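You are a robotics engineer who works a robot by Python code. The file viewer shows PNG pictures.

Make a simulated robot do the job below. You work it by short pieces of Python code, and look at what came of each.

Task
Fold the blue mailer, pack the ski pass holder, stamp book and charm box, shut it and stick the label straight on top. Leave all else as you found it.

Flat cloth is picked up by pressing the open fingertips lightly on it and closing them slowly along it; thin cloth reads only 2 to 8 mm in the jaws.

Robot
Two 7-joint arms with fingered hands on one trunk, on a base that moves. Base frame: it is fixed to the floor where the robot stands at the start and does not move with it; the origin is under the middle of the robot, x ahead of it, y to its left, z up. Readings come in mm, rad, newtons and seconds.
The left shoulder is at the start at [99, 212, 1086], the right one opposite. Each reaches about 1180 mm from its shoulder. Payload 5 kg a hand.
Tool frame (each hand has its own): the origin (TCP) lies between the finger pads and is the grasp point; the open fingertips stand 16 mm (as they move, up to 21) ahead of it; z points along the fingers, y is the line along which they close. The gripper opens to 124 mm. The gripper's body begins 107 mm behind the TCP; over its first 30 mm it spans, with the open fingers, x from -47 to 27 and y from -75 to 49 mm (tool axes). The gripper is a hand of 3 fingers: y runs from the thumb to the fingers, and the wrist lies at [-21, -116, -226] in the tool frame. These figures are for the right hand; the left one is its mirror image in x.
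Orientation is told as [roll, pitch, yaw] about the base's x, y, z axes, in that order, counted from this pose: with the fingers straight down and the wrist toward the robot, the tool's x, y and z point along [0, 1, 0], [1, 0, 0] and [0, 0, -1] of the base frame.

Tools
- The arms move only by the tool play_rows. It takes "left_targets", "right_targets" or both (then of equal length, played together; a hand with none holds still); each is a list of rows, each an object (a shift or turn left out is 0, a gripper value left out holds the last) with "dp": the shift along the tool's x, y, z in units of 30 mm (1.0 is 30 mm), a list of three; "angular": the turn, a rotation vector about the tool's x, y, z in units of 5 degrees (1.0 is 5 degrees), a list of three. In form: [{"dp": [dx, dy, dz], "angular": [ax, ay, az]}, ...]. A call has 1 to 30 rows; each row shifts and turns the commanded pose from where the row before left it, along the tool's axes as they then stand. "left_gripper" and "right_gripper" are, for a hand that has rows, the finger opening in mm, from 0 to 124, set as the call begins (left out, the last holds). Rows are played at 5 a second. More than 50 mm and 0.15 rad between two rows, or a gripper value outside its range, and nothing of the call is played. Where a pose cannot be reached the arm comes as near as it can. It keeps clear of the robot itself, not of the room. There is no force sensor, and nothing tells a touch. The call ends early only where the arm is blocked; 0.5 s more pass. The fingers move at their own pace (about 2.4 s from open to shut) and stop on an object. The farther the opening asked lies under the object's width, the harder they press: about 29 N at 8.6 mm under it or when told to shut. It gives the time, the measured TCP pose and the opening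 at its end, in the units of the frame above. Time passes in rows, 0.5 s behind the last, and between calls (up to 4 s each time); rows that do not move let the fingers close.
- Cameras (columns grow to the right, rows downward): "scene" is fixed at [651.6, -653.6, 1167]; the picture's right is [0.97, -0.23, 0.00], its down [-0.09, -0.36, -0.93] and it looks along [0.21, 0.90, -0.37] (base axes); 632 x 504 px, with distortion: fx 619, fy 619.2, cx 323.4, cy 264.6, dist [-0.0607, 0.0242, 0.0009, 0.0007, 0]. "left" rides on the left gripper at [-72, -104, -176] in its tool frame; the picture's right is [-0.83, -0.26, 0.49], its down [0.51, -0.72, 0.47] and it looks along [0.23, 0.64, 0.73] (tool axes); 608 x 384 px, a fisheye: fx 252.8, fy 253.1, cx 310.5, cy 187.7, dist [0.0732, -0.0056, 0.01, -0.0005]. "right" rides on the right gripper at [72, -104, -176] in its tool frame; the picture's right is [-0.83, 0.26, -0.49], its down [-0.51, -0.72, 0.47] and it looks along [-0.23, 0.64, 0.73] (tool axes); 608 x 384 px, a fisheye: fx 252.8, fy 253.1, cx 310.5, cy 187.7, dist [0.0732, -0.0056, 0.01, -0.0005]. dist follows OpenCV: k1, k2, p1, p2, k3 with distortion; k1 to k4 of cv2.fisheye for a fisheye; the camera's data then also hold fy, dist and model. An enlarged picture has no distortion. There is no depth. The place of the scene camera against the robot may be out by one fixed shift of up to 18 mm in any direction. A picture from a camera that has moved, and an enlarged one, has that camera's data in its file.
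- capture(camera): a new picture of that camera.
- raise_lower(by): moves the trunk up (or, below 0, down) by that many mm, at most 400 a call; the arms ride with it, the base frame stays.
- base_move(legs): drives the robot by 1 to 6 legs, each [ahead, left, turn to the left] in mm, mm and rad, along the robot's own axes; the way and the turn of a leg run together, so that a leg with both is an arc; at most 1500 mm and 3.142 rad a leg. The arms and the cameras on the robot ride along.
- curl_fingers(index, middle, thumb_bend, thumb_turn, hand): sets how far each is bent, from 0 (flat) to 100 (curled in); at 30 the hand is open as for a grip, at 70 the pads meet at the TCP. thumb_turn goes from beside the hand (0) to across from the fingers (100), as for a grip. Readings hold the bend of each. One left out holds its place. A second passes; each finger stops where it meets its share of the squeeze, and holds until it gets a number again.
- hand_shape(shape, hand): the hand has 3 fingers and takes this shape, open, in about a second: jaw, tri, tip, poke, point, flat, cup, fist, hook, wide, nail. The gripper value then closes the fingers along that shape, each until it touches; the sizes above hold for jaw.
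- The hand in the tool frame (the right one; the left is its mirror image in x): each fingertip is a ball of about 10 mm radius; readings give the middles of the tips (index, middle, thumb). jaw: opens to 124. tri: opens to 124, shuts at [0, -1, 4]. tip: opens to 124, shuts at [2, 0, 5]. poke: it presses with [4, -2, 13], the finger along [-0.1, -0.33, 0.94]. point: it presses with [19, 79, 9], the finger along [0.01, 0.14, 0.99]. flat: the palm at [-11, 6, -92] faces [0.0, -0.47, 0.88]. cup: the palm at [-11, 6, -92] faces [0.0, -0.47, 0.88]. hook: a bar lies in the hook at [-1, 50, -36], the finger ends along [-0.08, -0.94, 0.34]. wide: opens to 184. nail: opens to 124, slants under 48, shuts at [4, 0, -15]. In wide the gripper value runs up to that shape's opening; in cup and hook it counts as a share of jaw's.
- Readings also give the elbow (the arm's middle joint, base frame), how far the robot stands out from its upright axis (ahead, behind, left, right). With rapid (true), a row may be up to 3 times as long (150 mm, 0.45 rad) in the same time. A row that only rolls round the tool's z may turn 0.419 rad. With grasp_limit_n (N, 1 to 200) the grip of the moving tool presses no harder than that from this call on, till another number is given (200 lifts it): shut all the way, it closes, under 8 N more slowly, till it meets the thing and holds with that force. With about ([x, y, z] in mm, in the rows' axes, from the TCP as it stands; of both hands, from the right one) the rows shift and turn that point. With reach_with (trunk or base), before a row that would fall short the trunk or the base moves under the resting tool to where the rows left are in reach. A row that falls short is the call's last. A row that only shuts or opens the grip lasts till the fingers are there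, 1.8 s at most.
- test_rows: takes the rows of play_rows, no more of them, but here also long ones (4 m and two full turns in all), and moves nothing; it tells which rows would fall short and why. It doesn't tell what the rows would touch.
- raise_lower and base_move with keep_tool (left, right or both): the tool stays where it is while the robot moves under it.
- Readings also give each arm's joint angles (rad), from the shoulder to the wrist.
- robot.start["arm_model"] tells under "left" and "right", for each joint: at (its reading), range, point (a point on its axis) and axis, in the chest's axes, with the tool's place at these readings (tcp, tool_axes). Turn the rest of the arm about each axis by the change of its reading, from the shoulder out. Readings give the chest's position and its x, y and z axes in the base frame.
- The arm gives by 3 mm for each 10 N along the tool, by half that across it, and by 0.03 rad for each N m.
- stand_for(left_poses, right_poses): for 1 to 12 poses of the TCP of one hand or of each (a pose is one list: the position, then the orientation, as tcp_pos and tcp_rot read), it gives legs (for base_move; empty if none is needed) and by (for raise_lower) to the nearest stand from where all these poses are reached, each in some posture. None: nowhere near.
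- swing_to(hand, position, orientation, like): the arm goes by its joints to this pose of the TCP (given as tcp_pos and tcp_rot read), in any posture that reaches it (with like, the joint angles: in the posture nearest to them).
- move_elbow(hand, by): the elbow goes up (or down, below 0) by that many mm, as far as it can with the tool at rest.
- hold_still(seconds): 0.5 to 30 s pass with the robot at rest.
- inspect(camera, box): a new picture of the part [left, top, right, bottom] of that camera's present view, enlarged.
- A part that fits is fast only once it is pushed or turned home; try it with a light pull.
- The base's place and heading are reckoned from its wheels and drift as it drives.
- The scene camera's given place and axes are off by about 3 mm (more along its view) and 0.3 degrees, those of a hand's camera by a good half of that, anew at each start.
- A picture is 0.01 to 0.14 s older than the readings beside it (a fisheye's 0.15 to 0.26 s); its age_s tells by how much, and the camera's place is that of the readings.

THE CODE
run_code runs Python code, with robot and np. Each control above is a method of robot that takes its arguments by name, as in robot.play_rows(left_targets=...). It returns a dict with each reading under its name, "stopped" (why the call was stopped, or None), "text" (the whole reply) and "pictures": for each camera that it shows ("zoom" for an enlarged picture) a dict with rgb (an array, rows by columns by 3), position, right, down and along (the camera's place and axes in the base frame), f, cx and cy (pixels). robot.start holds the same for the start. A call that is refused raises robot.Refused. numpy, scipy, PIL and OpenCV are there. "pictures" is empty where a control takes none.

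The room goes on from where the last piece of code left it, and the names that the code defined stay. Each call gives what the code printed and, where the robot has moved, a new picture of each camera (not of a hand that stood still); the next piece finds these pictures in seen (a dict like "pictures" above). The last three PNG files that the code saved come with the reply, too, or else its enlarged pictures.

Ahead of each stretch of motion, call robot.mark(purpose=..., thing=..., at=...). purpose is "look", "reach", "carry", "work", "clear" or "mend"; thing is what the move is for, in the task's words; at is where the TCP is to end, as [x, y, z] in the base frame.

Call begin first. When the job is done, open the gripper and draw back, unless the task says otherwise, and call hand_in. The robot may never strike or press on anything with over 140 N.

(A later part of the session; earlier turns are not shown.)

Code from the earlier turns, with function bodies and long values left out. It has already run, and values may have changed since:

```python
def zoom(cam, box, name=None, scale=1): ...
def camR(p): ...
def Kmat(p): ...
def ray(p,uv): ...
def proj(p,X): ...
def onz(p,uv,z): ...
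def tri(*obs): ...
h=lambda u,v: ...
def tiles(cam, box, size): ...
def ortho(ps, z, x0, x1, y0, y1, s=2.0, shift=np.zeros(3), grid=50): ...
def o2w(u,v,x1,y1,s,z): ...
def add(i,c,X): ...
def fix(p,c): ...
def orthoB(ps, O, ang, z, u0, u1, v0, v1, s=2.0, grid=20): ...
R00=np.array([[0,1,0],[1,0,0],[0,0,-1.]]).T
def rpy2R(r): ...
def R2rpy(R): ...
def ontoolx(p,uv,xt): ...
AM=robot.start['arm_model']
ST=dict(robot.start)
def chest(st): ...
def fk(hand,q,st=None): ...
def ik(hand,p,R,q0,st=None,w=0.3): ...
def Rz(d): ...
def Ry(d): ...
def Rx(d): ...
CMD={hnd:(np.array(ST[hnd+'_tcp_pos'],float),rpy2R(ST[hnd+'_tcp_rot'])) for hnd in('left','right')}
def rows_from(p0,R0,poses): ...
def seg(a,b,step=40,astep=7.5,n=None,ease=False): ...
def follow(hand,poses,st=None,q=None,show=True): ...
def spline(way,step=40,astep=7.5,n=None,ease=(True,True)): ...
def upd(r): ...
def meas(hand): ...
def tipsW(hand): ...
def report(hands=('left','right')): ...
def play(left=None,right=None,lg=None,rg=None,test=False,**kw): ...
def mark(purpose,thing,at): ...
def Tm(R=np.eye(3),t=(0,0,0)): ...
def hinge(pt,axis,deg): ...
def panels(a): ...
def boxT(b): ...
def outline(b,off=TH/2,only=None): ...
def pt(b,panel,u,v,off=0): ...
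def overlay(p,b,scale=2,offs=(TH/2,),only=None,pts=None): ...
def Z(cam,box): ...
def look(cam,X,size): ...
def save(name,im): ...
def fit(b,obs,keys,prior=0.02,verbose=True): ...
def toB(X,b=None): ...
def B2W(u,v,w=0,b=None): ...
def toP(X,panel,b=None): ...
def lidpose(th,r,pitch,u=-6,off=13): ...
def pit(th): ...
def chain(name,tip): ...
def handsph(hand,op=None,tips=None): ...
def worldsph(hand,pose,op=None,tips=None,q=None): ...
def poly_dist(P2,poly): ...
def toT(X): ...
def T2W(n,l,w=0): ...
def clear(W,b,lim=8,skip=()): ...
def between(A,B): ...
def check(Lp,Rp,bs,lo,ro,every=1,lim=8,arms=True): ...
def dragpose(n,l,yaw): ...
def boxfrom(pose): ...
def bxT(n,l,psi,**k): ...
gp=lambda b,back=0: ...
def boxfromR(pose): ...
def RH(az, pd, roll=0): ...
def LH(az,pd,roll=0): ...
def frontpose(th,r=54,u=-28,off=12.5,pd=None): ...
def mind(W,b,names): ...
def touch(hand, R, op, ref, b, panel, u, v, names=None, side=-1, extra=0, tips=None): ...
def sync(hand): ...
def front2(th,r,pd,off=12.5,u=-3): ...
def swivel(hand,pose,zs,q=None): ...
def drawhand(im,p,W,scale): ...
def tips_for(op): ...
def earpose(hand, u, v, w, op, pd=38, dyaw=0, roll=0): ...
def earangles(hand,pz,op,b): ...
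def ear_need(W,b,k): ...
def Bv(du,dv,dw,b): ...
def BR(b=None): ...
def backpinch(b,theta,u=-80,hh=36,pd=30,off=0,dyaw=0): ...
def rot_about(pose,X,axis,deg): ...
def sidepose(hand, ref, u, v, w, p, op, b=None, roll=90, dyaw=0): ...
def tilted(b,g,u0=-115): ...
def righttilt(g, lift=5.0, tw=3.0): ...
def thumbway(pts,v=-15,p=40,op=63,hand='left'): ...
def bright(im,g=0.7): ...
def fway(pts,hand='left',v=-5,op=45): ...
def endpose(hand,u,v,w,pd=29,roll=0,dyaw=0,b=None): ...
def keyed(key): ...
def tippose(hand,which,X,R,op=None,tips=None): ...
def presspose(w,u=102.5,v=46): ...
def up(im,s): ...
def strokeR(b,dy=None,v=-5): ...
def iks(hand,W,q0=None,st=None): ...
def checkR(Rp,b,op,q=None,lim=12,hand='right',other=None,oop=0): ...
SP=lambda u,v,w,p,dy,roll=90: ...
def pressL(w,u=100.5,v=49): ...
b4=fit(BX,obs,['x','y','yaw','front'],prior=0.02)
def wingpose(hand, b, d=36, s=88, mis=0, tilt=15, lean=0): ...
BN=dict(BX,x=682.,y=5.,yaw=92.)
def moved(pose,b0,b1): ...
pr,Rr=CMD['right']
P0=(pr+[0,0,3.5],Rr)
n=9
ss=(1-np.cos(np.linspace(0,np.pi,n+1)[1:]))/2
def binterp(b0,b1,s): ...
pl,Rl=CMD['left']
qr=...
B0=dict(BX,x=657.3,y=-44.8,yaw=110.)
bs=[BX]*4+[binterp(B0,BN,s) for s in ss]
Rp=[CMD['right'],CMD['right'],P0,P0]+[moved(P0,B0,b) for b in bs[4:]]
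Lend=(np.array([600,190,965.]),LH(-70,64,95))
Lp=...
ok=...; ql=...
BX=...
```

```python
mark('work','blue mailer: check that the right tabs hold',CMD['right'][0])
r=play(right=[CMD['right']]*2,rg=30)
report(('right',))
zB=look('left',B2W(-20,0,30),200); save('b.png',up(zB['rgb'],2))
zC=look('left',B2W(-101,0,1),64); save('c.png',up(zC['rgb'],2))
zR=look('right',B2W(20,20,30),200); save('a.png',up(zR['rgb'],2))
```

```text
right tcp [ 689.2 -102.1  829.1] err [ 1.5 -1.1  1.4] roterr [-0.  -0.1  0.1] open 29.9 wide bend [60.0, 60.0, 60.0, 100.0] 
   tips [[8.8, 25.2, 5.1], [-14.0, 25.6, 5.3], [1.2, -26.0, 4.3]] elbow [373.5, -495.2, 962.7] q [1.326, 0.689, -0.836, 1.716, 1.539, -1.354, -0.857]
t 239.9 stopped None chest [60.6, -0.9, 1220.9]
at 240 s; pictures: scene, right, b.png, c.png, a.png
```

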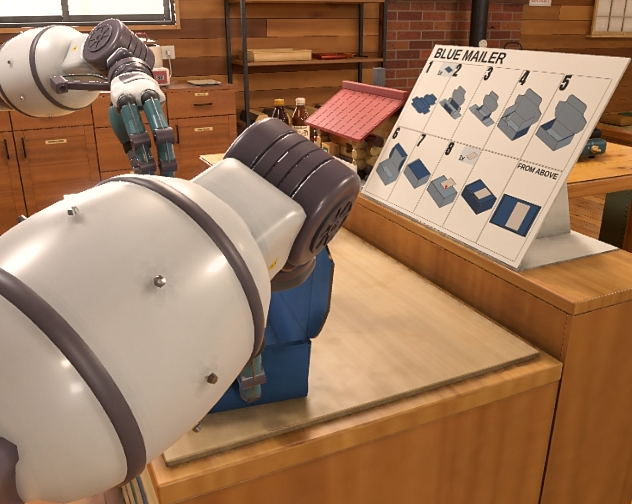

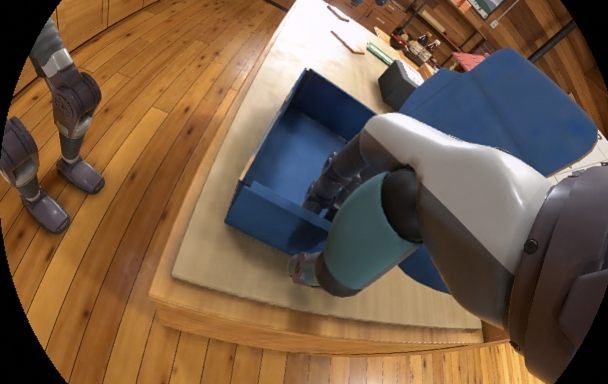

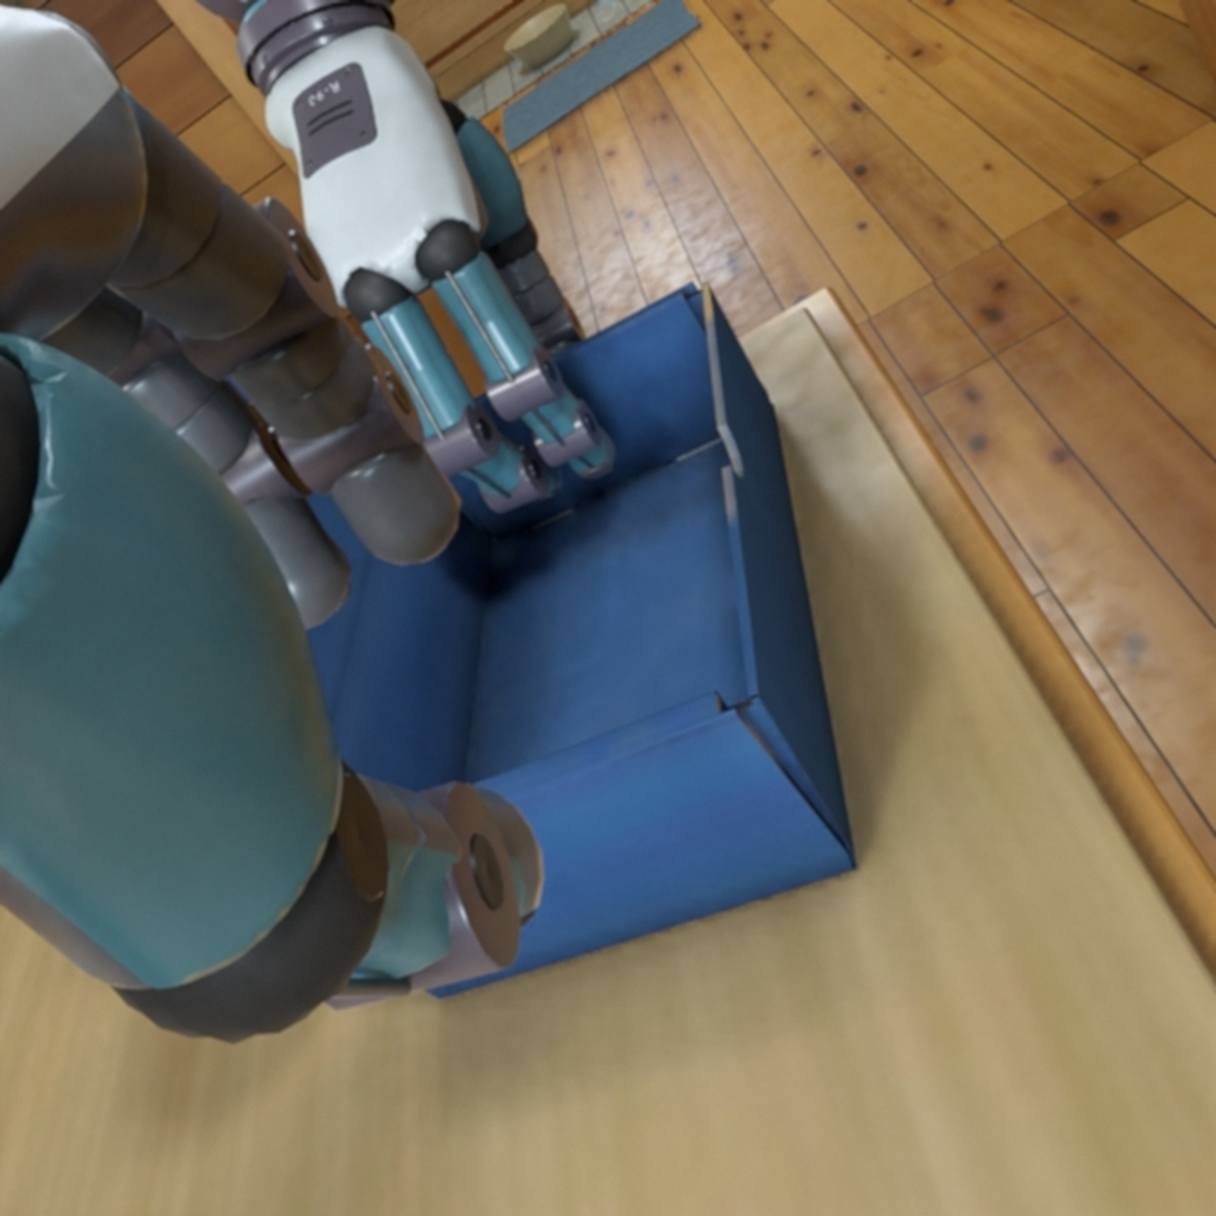

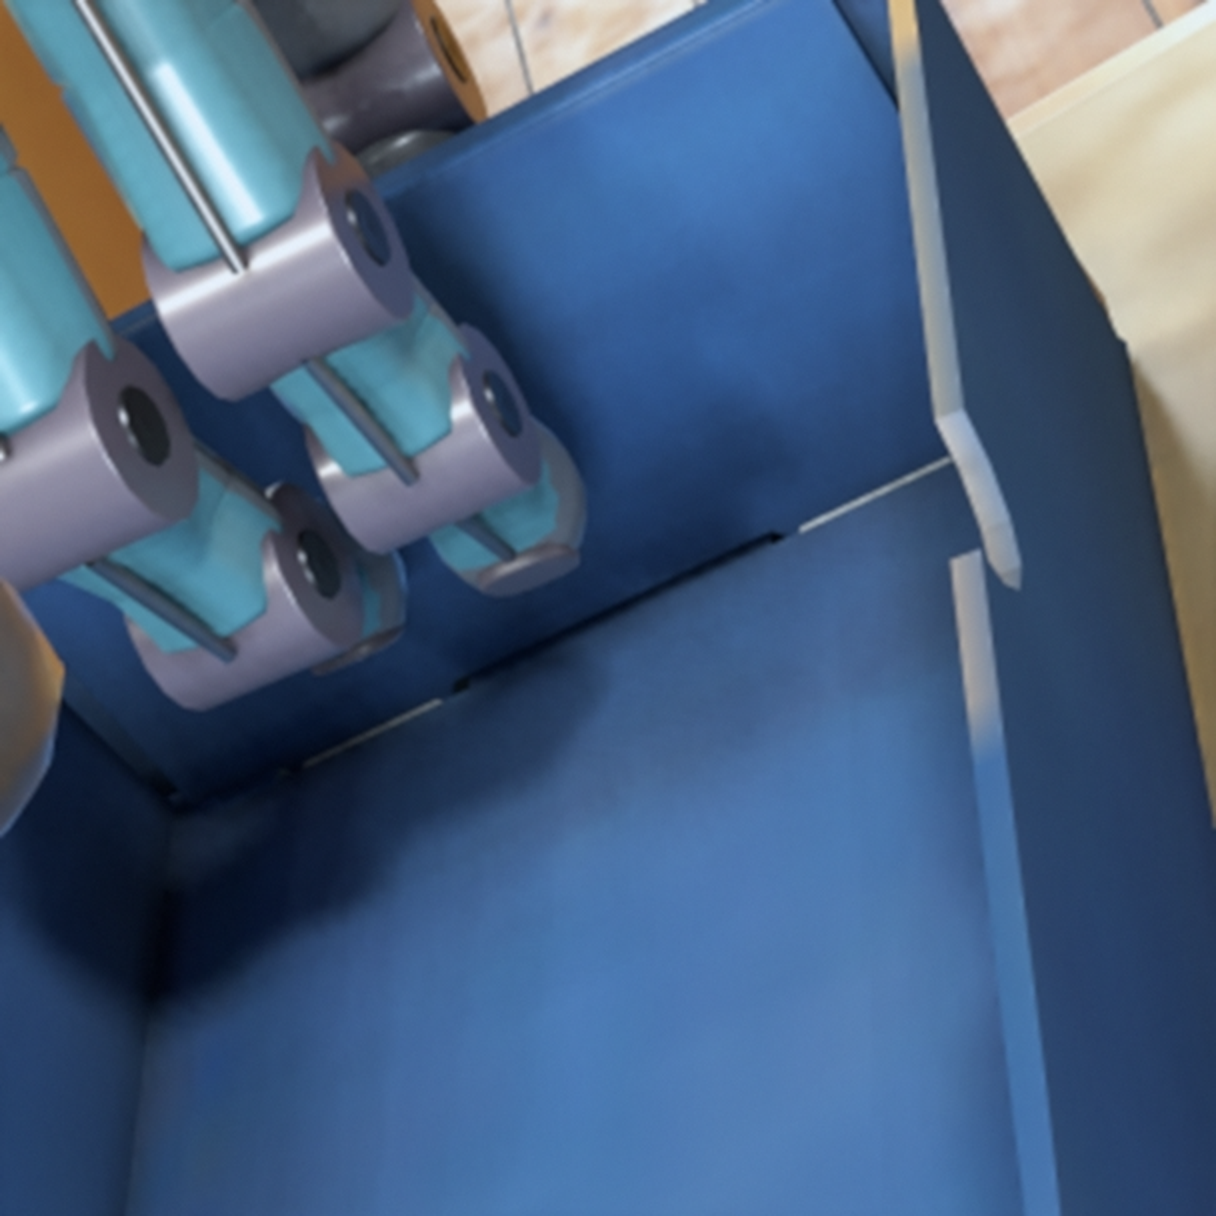

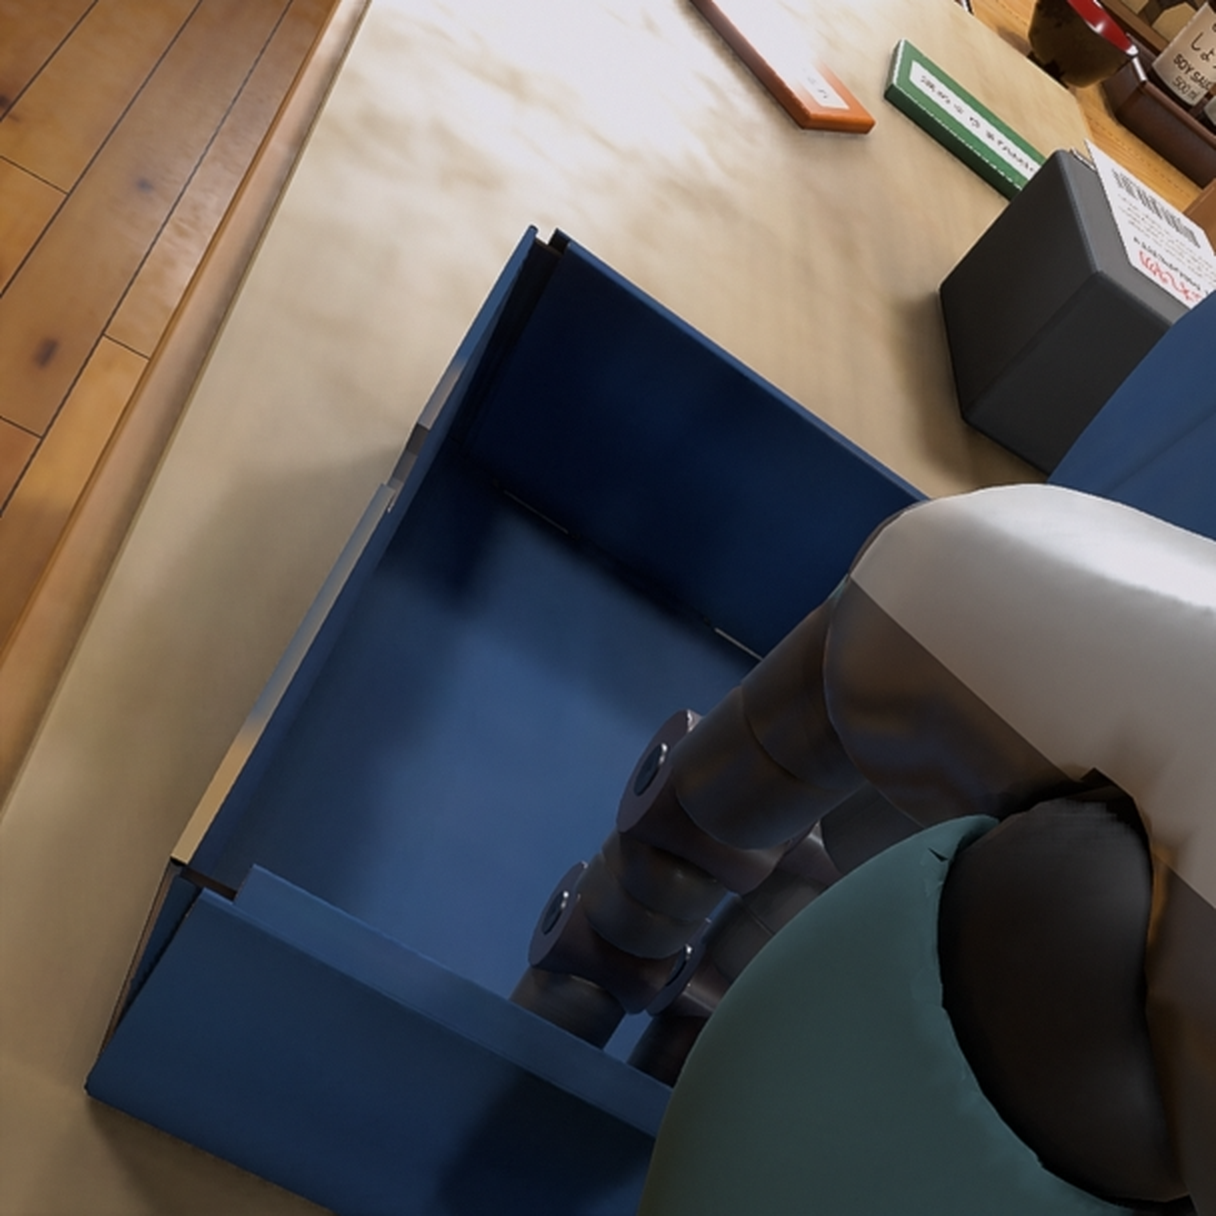

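```python
obs=[(zB,'oL',171.5,67.7,-1,(733,712)),(zB,'oL',108,67.7,-1,(856,868)),(zB,'front',105,129,0,(753,696)),(zB,'front',-105,129,0,(706,286)),(zB,'oL',108,-67.7,-1,(440,996)),
(zR,'oR',-171.5,67.7,-1,(205,891)),(zR,'oR',-108,67.7,-1,(88,1090)),(zR,'front',-105,129,0,(180,858)),(zR,'front',105,129,0,(533,228))]
BX=fit(BX,obs,['x','y','yaw','front'])
# right: up and over to wait above the right wing
bw=dict(BX,wL=0,wR=0)
Pw=wingpose('right',bw,mis=28,tilt=22); Pw=(Pw[0]-Pw[1][:,2]*75,Pw[1])
pr,Rr=CMD['right']
Rp=spline([CMD['right'],(pr+Bv(0,2,60,BX),Rr),(pr+Bv(-50,5,130,BX),Rz(12)@Rr),Pw],step=40,astep=7); print(len(Rp))
checkR(Rp,bw,[30,40,50],lim=15,oop=40)
play(right=Rp,test=True)
# left: natural posture over the ski pass
def down(az,tilt=0): return Rz(az)@Ry(tilt)@R00
print(down(0).round(2))
Pv=(np.array([631,547,788.4+125]),down(63))
for q0 in ([0.38,1.07,-0.36,2.37,0.16,-0.71,2.0],[0.8,0.8,-0.6,1.8,0.5,-1.0,0.8]):
    q,e=ik('left',*Pv,q0); print(q.round(2),e,fk('left',q)[2][3].round())
```

```text
{'x': 677.7, 'y': 4.9, 'yaw': 94.5, 'front': 83.9} res [0.7 0.6 0.4 0.8 2.6 1.4 1.7 0.7 0.2]
14
0 [ 687. -101.  846.] {'feR:index': 12, 'beR:middle': 12, 'oR:index': 15, 'oR:middle': 15, 'oR:thumb': 12, 'sR:index': 12, 'sR:middle': 12, 'sR:thumb': 14, 'iR:index': 8, 'iR:middle': 9} (213, 'index', 'middle') [ 1.3  0.7 -0.8  1.7  1.6 -1.4 -0.8] 
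1 [ 686. -101.  883.] {} (201, 'middle', 'middle') [ 1.4  0.7 -0.8  1.8  1.6 -1.4 -0.8] 
2 [ 686. -115.  916.] {} (201, 'middle', 'middle') [ 1.4  0.7 -0.8  1.8  1.6 -1.5 -0.8] 
3 [ 686. -140.  943.] {} (220, 'middle', 'middle') [ 1.4  0.7 -0.8  1.7  1.7 -1.6 -0.9] 
4 [ 687. -151.  962.] {} (230, 'middle', 'middle') [ 1.5  0.7 -0.7  1.7  1.8 -1.6 -1. ] 
5 [ 690. -151.  974.] {} (232, 'middle', 'middle') [ 1.5  0.7 -0.7  1.7  1.8 -1.7 -1.1] 
6 [ 695. -151.  984.] {} (234, 'middle', 'middle') [ 1.5  0.7 -0.7  1.6  1.8 -1.7 -1.2] 
7 [ 701. -151.  993.] {} (238, 'middle', 'middle') [ 1.5  0.7 -0.7  1.6  1.9 -1.8 -1.3] 
8 [ 710. -151. 1000.] {} (243, 'middle', 'middle') [ 1.6  0.6 -0.7  1.5  1.9 -1.8 -1.4] 
9 [ 721. -151. 1006.] {} (250, 'middle', 'middle') [ 1.6  0.6 -0.7  1.5  1.9 -1.9 -1.5] 
10 [ 733. -151. 1010.] {} (257, 'middle', 'middle') [ 1.6  0.6 -0.7  1.4  1.9 -1.9 -1.7] 
11 [ 747. -150. 1013.] {} (264, 'middle', 'middle') [ 1.6  0.5 -0.7  1.3  1.9 -2.  -1.8] 
12 [ 758. -150. 1014.] {} (270, 'middle', 'middle') [ 1.7  0.5 -0.8  1.3  1.9 -2.  -1.9] 
13 [ 764. -150. 1014.] {} (273, 'middle', 'middle') [ 1.7  0.5 -0.9  1.2  1.9 -2.  -2. ] 
every row is in reach
right fingertips at the last pose, as now bent (base frame): [[738.0, -146.0, 1010.0], [748.0, -125.0, 1018.0], [788.0, -160.0, 1009.0]]
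[[ 0.  1.  0.]
 [ 1.  0.  0.]
 [ 0.  0. -1.]]
[-0.1  2.   0.2  2.   1.  -1.2  2. ] 0.007633345821818498 [ 226.  642. 1362.]
[ 0.9  1.2 -0.3  2.   0.6 -1.8  1.5] 0.0020056878175287044 [ 174.  651. 1047.]
at 240 s; pictures: scene
```

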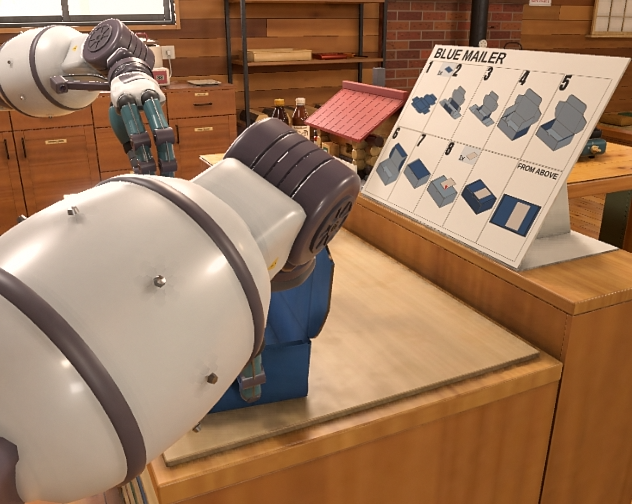

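```python
Pv=(np.array([628,545,788.4+115]),down(-27))
qL=np.array(ST['left_joint angles'])
for q0 in ([0.8,0.8,-0.6,1.8,0.5,-1.0,0.0],[1.0,1.1,-0.6,2.0,1.2,-1.0,0.0]):
    q,e=ik('left',*Pv,q0); print(q.round(2),e,fk('left',q)[2][3].round())
qT=q
for s in np.linspace(0,1,11):
    qq=qL*(1-s)+qT*s; p,R,_=fk('left',qq); A=worldsph('left',(p,R),100,q=qq)
    print(round(s,1),p.round(),R[:,2].round(2),clear(A,bw,40),'low',(A[:,2]-A[:,3]).min().round())
for nm,P in (('stamps',(np.array([755,670,800.]),down(-20))),('stamps2',(np.array([755,670,800.]),down(40))),('charm',(np.array([545,790,800.]),down(0))),('charm2',(np.array([545,790,800.]),down(-40))),('box',(B2W(0,-10,15),down(-85.5)))):
    q,e=ik('left',*P,qT); print(nm,q.round(2),round(e),fk('left',q)[2][3].round())
```

```text
[ 0.6  1.   0.3  1.8  1.3 -1.4 -0.3] 0.005064344903250925 [121. 623. 969.]
[ 0.5  1.1  0.2  1.8  1.4 -1.2 -0.3] 0.007751852964491393 [ 108.  647. 1014.]
0.0 [600. 189. 966.] [ 0.1 -0.4 -0.9] {} low 926.0
0.1 [ 641.  183. 1029.] [ 0.3 -0.6 -0.7] {} low 976.0
0.2 [ 689.  208. 1088.] [ 0.5 -0.6 -0.6] {} low 976.0
0.3 [ 739.  261. 1127.] [ 0.7 -0.6 -0.4] {} low 972.0
0.4 [ 781.  334. 1139.] [ 0.8 -0.4 -0.4] {} low 967.0
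0.5 [ 807.  412. 1121.] [ 0.9 -0.2 -0.5] {} low 964.0
0.6 [ 810.  481. 1077.] [ 0.8 -0.  -0.6] {} low 960.0
0.7 [ 790.  529. 1021.] [ 0.6  0.1 -0.8] {} low 957.0
0.8 [748. 553. 966.] [ 0.4  0.1 -0.9] {} low 928.0
0.9 [692. 556. 924.] [ 0.2  0.1 -1. ] {} low 900.0
1.0 [628. 545. 903.] [-0.  0. -1.] {} low 888.0
stamps [ 1.   0.9  0.   1.2  1.2 -1.3 -0.7] 0 [243. 580. 953.]
stamps2 [ 0.9  0.8 -0.   1.5  0.4 -1.3  0.6] 0 [225. 563. 920.]
charm [ 0.2  1.   0.6  1.5  1.2 -1.2 -0.4] 0 [ 36. 617. 960.]
charm2 [ 0.4  1.1  0.4  1.2  1.7 -1.4 -1.2] 0 [  93.  649. 1016.]
box [ 1.1  0.3 -0.5  1.7  1.  -1.6 -0.8] 0 [356. 324. 837.]
at 240 s; pictures: none, as the robot has not moved
```

```python
mark('clear','blue mailer',Pw[0])
r=play(right=Rp,rg=50)
mark('reach','ski pass holder',Pv[0])
r=robot.swing_to(hand='left',position=[float(x) for x in Pv[0]],orientation=[float(x) for x in R2rpy(Pv[1])],like=[0.6,1.0,0.2,1.8,1.3,-1.3,-0.3]); upd(r)
CMD['left']=Pv
report()
pL=fix(robot.capture(camera='left')['pictures']['left'],'left'); pS=fix(robot.capture(camera='scene')['pictures']['scene'],'scene')
save('a.png',up(pL['rgb'],2)); save('b.png',overlay(pS,BX,2))
```

```text
left tcp [628.7 544.4 904.3] err [ 0.7 -0.6  0.9] roterr [ 0.  -0.2 -0.2] open 41.1 wide bend [57.0, 57.0, 57.0, 100.0] 
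   tips [[-7.8, 30.2, 5.2], [15.2, 28.1, 5.2], [0.1, -31.1, 3.7]] elbow [112.0, 634.2, 986.1] q [0.525, 1.059, 0.262, 1.84, 1.335, -1.326, -0.344]
right tcp [ 763.8 -147.6 1013.7] err [-0.2  2.2 -0.4] roterr [ 0.  -0.3 -0.1] open 48.6 wide bend [54.0, 54.0, 55.0, 100.0] 
   tips [[9.2, 35.5, 5.8], [-14.7, 34.9, 4.8], [-0.3, -36.4, 3.0]] elbow [482.7, -456.0, 1129.3] q [1.843, 0.599, -1.101, 1.25, 2.096, -1.888, -2.019]
t 248.2 stopped None chest [60.8, -0.9, 1220.5]
at 248 s; pictures: scene, right, left, a.png, b.png
```

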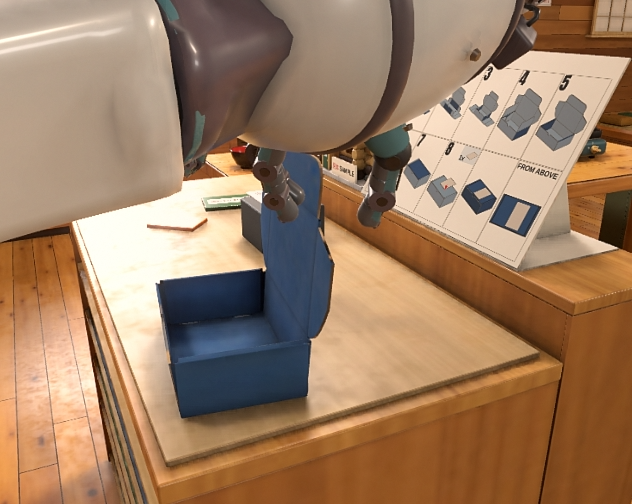

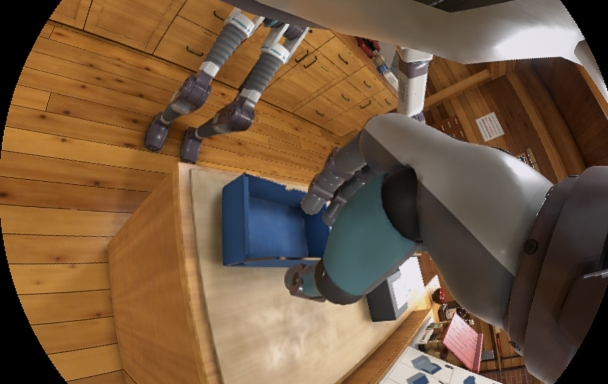

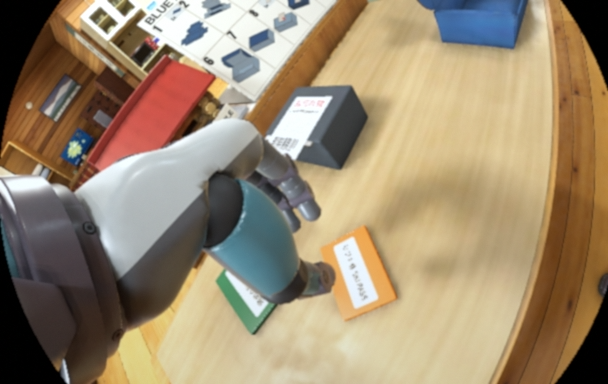

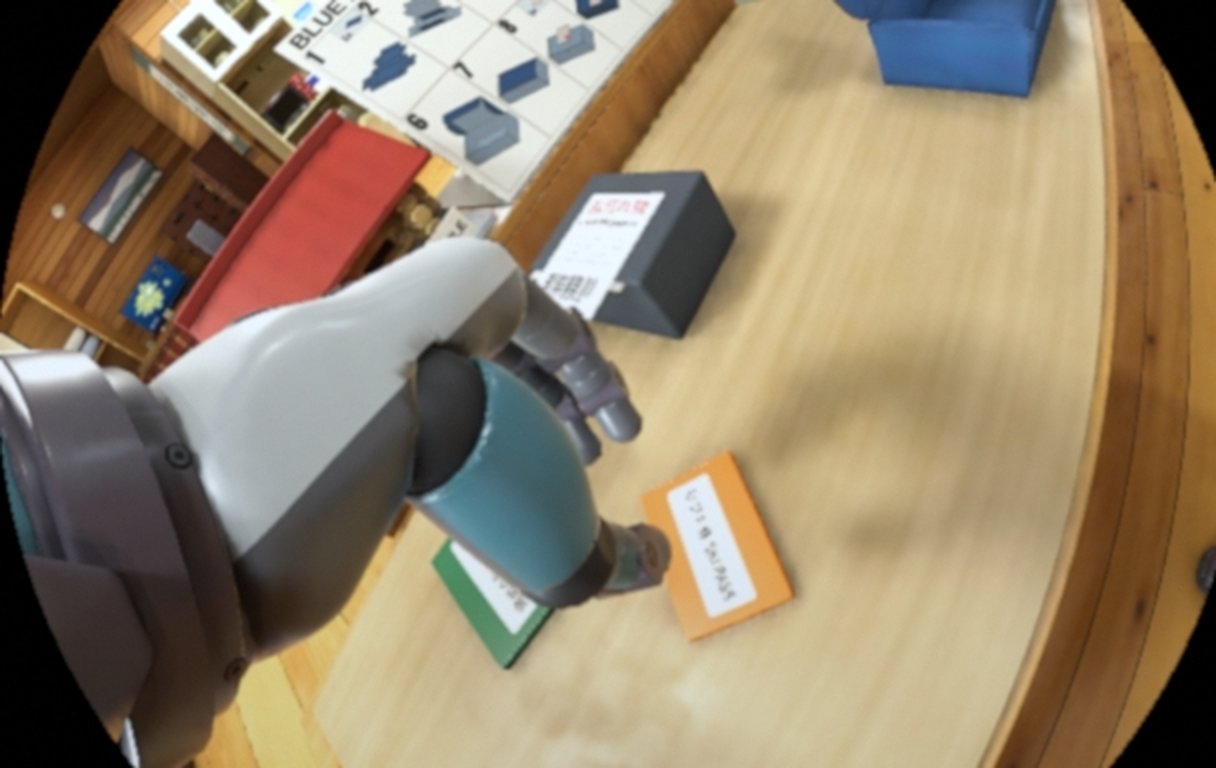

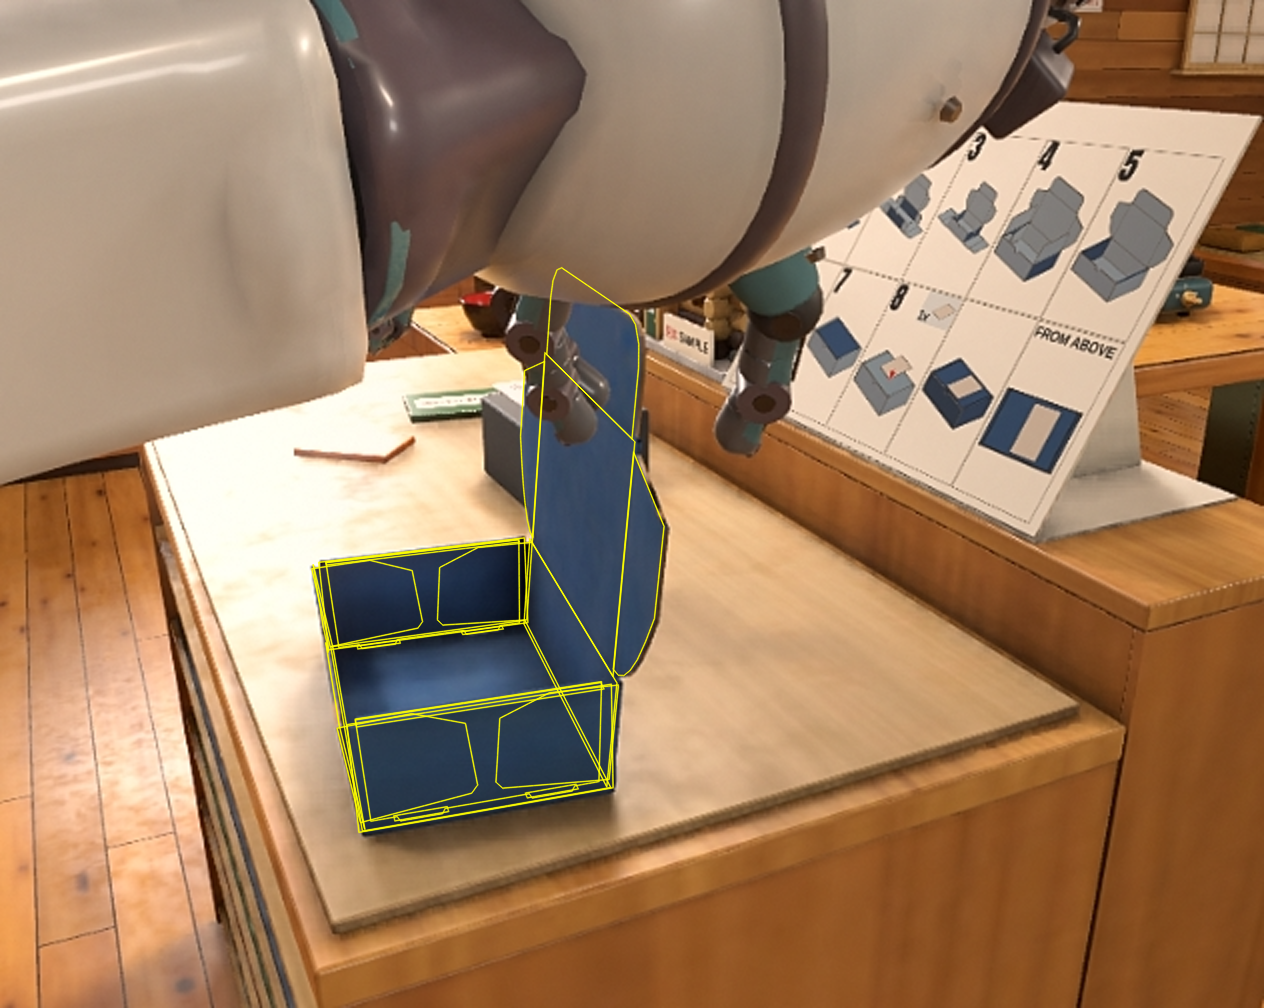

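```python
z1=Z('left',[305,218,415,328]); z2=Z('scene',[140,170,260,266]); z3=Z('left',[200,250,300,350])
save('a.png',up(z1['rgb'],2)); save('b.png',up(z2['rgb'],2)); save('c.png',up(z3['rgb'],2))
```

```text
at 248 s; pictures: a.png, b.png, c.png
```

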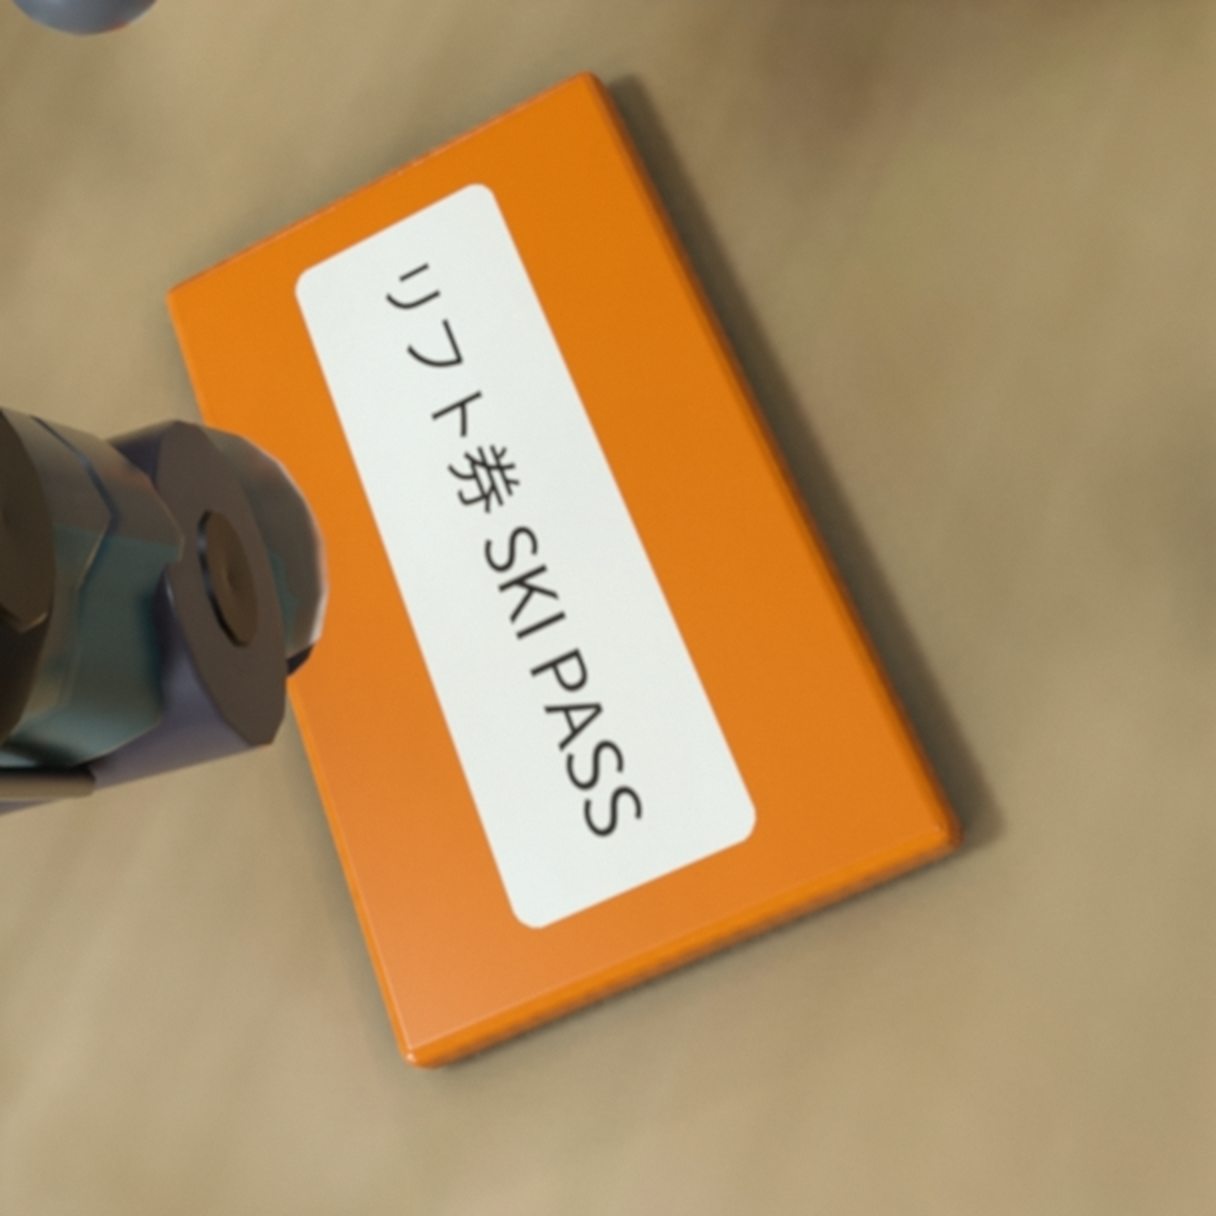

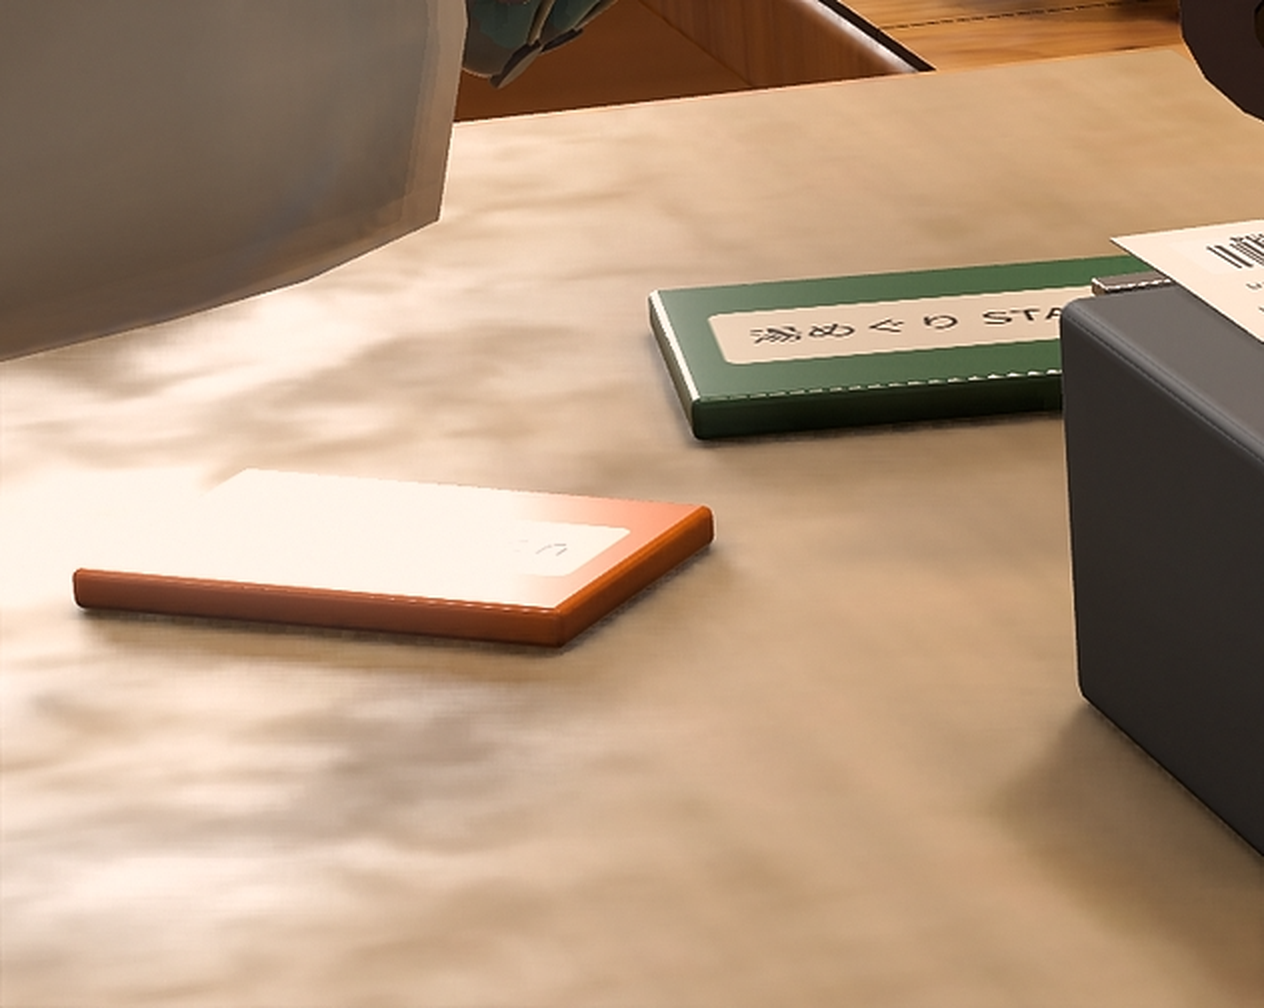

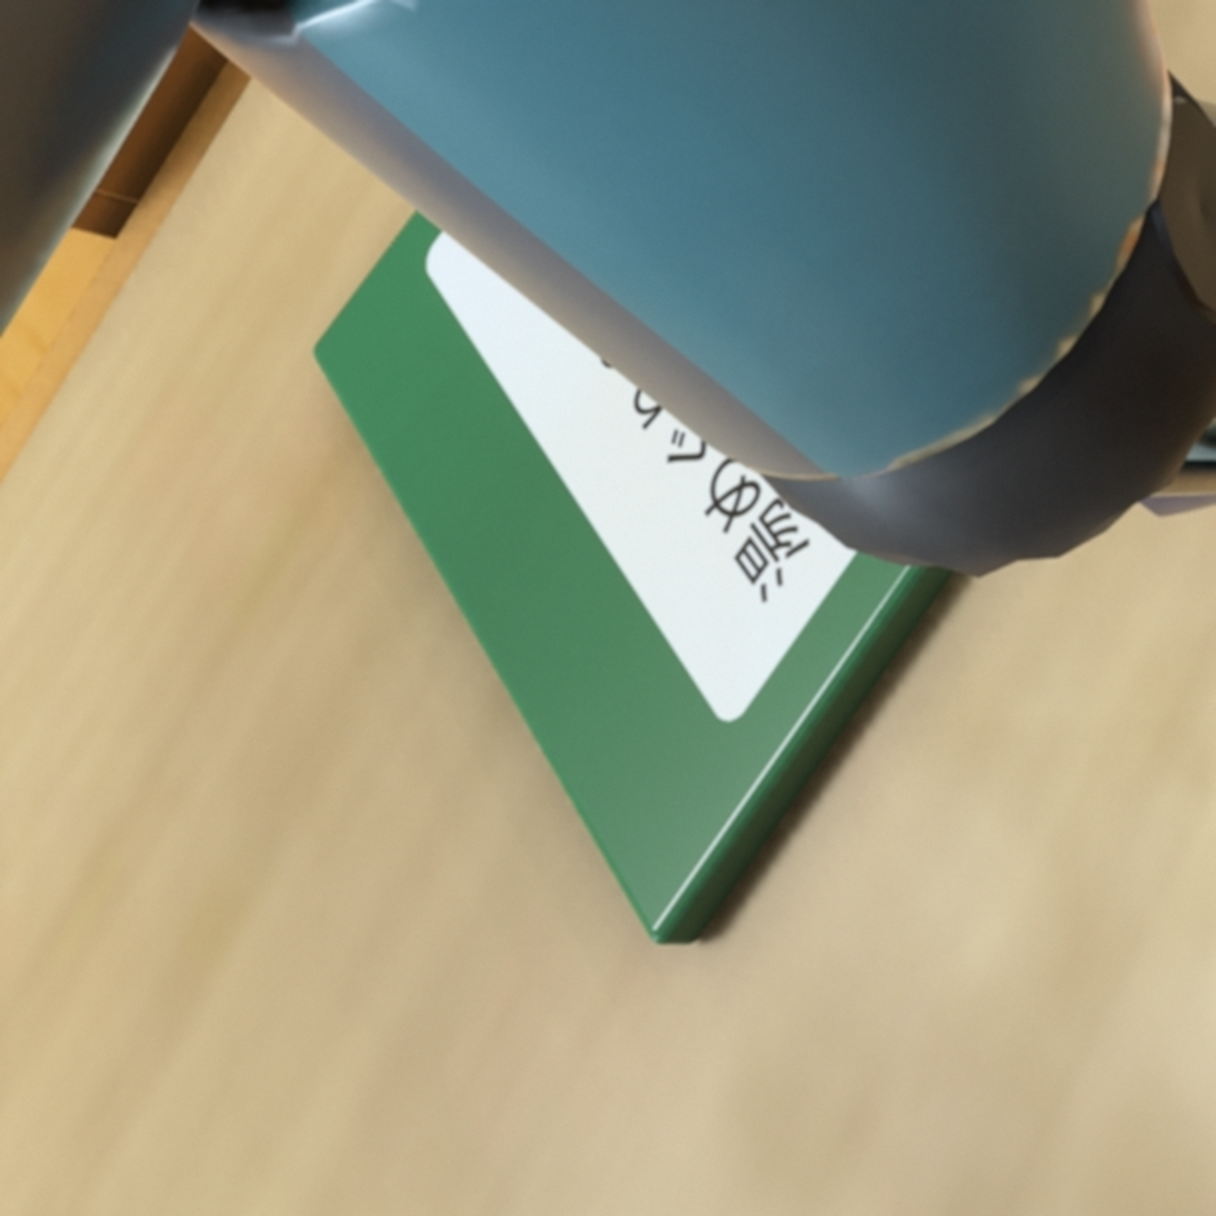

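```python
A=[tri((z1,h(590,70)),(z2,h(562,610))),tri((z1,h(165,297)),(z2,h(712,507))),tri((z1,h(955,835)),(z2,h(75,570)))]
for a in A: print(a[0].round(1),a[1].round(1))
zt=np.mean([a[0][2] for a in A]); 
C=np.array([onz(z1,h(*p),797.4)[0] for p in[(590,68),(163,296),(404,1060),(955,835)]]); print(C.round(1))
print([round(np.linalg.norm(C[i]-C[(i+1)%4]),1) for i in range(4)], C.mean(0), np.degrees(np.arctan2(*((C[0]-C[3]+C[1]-C[2])[1::-1]))))
print('thick',onz(z2,h(562,646),788.4), [np.round(proj(z2,np.r_[A[0][0][:2],788.4+t])[0]*2) for t in (0,9)])
B=tri((z3,h(655,940)),(z2,h(650,291))); print(B)
print(onz(z3,h(655,940),798.5),onz(z3,h(313,352),798.5),onz(z2,h(695,402),798.5),onz(z2,h(697,440),788.4),onz(z2,h(650,291),798.5),onz(z3,h(700,940),788.4))
```

```text
[653.5 495.  794.8] [0.7 0.7]
[684.3 554.8 794.3] [0.1 0.1]
[565.9 541.2 794.8] [0.5 0.5]
[[651.6 495.  797.4]
 [682.6 554.5 797.4]
 [596.5 599.7 797.4]
 [564.8 541.  797.4]]
[np.float64(67.1), np.float64(97.2), np.float64(66.7), np.float64(98.3)] [623.9 547.6 797.4] -27.824196833746157
thick [[653.6 494.5 788.4]] [array([561., 645.]), array([557., 598.])]
(array([680.3, 709.2, 796.1]), array([0.4, 0.4]))
[[679.3 707.9 798.5]] [[800.6 714.  798.5]] [[684.6 613.2 798.5]] [[684.7 620.6 788.4]] [[679.8 699.3 798.5]] [[680.1 708.7 788.4]]
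at 248 s; pictures: none, as the robot has not moved
```

```python
Rg=down(-27.8); Pg=(np.array([625.5,547.8,804.5])-Rg[:,0]*2,Rg)
zs=[895,878,858,838,822,812,807,804.5]
Lp=[(np.r_[CMD['left'][0][:2]*(1-s)+Pg[0][:2]*s,z],Rg) for z,s in zip(zs,[.3,.6,.85,1,1,1,1,1])]
mark('reach','ski pass holder',Pg[0])
r=play(left=Lp,lg=116)
report(('left',)); print(tipsW('left'))
z1=look('left',np.array([625.5,547.8,795]),190); z2=Z('scene',[140,170,260,266])
save('a.png',up(z1['rgb'],2)); save('b.png',up(z2['rgb'],2))
```

```text
left tcp [625.7 546.4 807.8] err [1.1 0.4 3.3] roterr [-0.2 -0.7  0.2] open 114.6 wide bend [32.0, 33.0, 33.0, 98.0] 
   tips [[-7.9, 67.5, 4.4], [14.9, 67.2, 5.1], [0.6, -70.0, 2.9]] elbow [95.4, 612.8, 948.4] q [0.45, 0.972, 0.223, 1.78, 1.274, -1.211, -0.45]
t 250.1 stopped None chest [60.0, -1.2, 1220.6]
[[681.9 508.1 804.2]
 [692.2 528.4 803.6]
 [564.  579.4 804.1]]
at 250 s; pictures: scene, left, a.png, b.png
```

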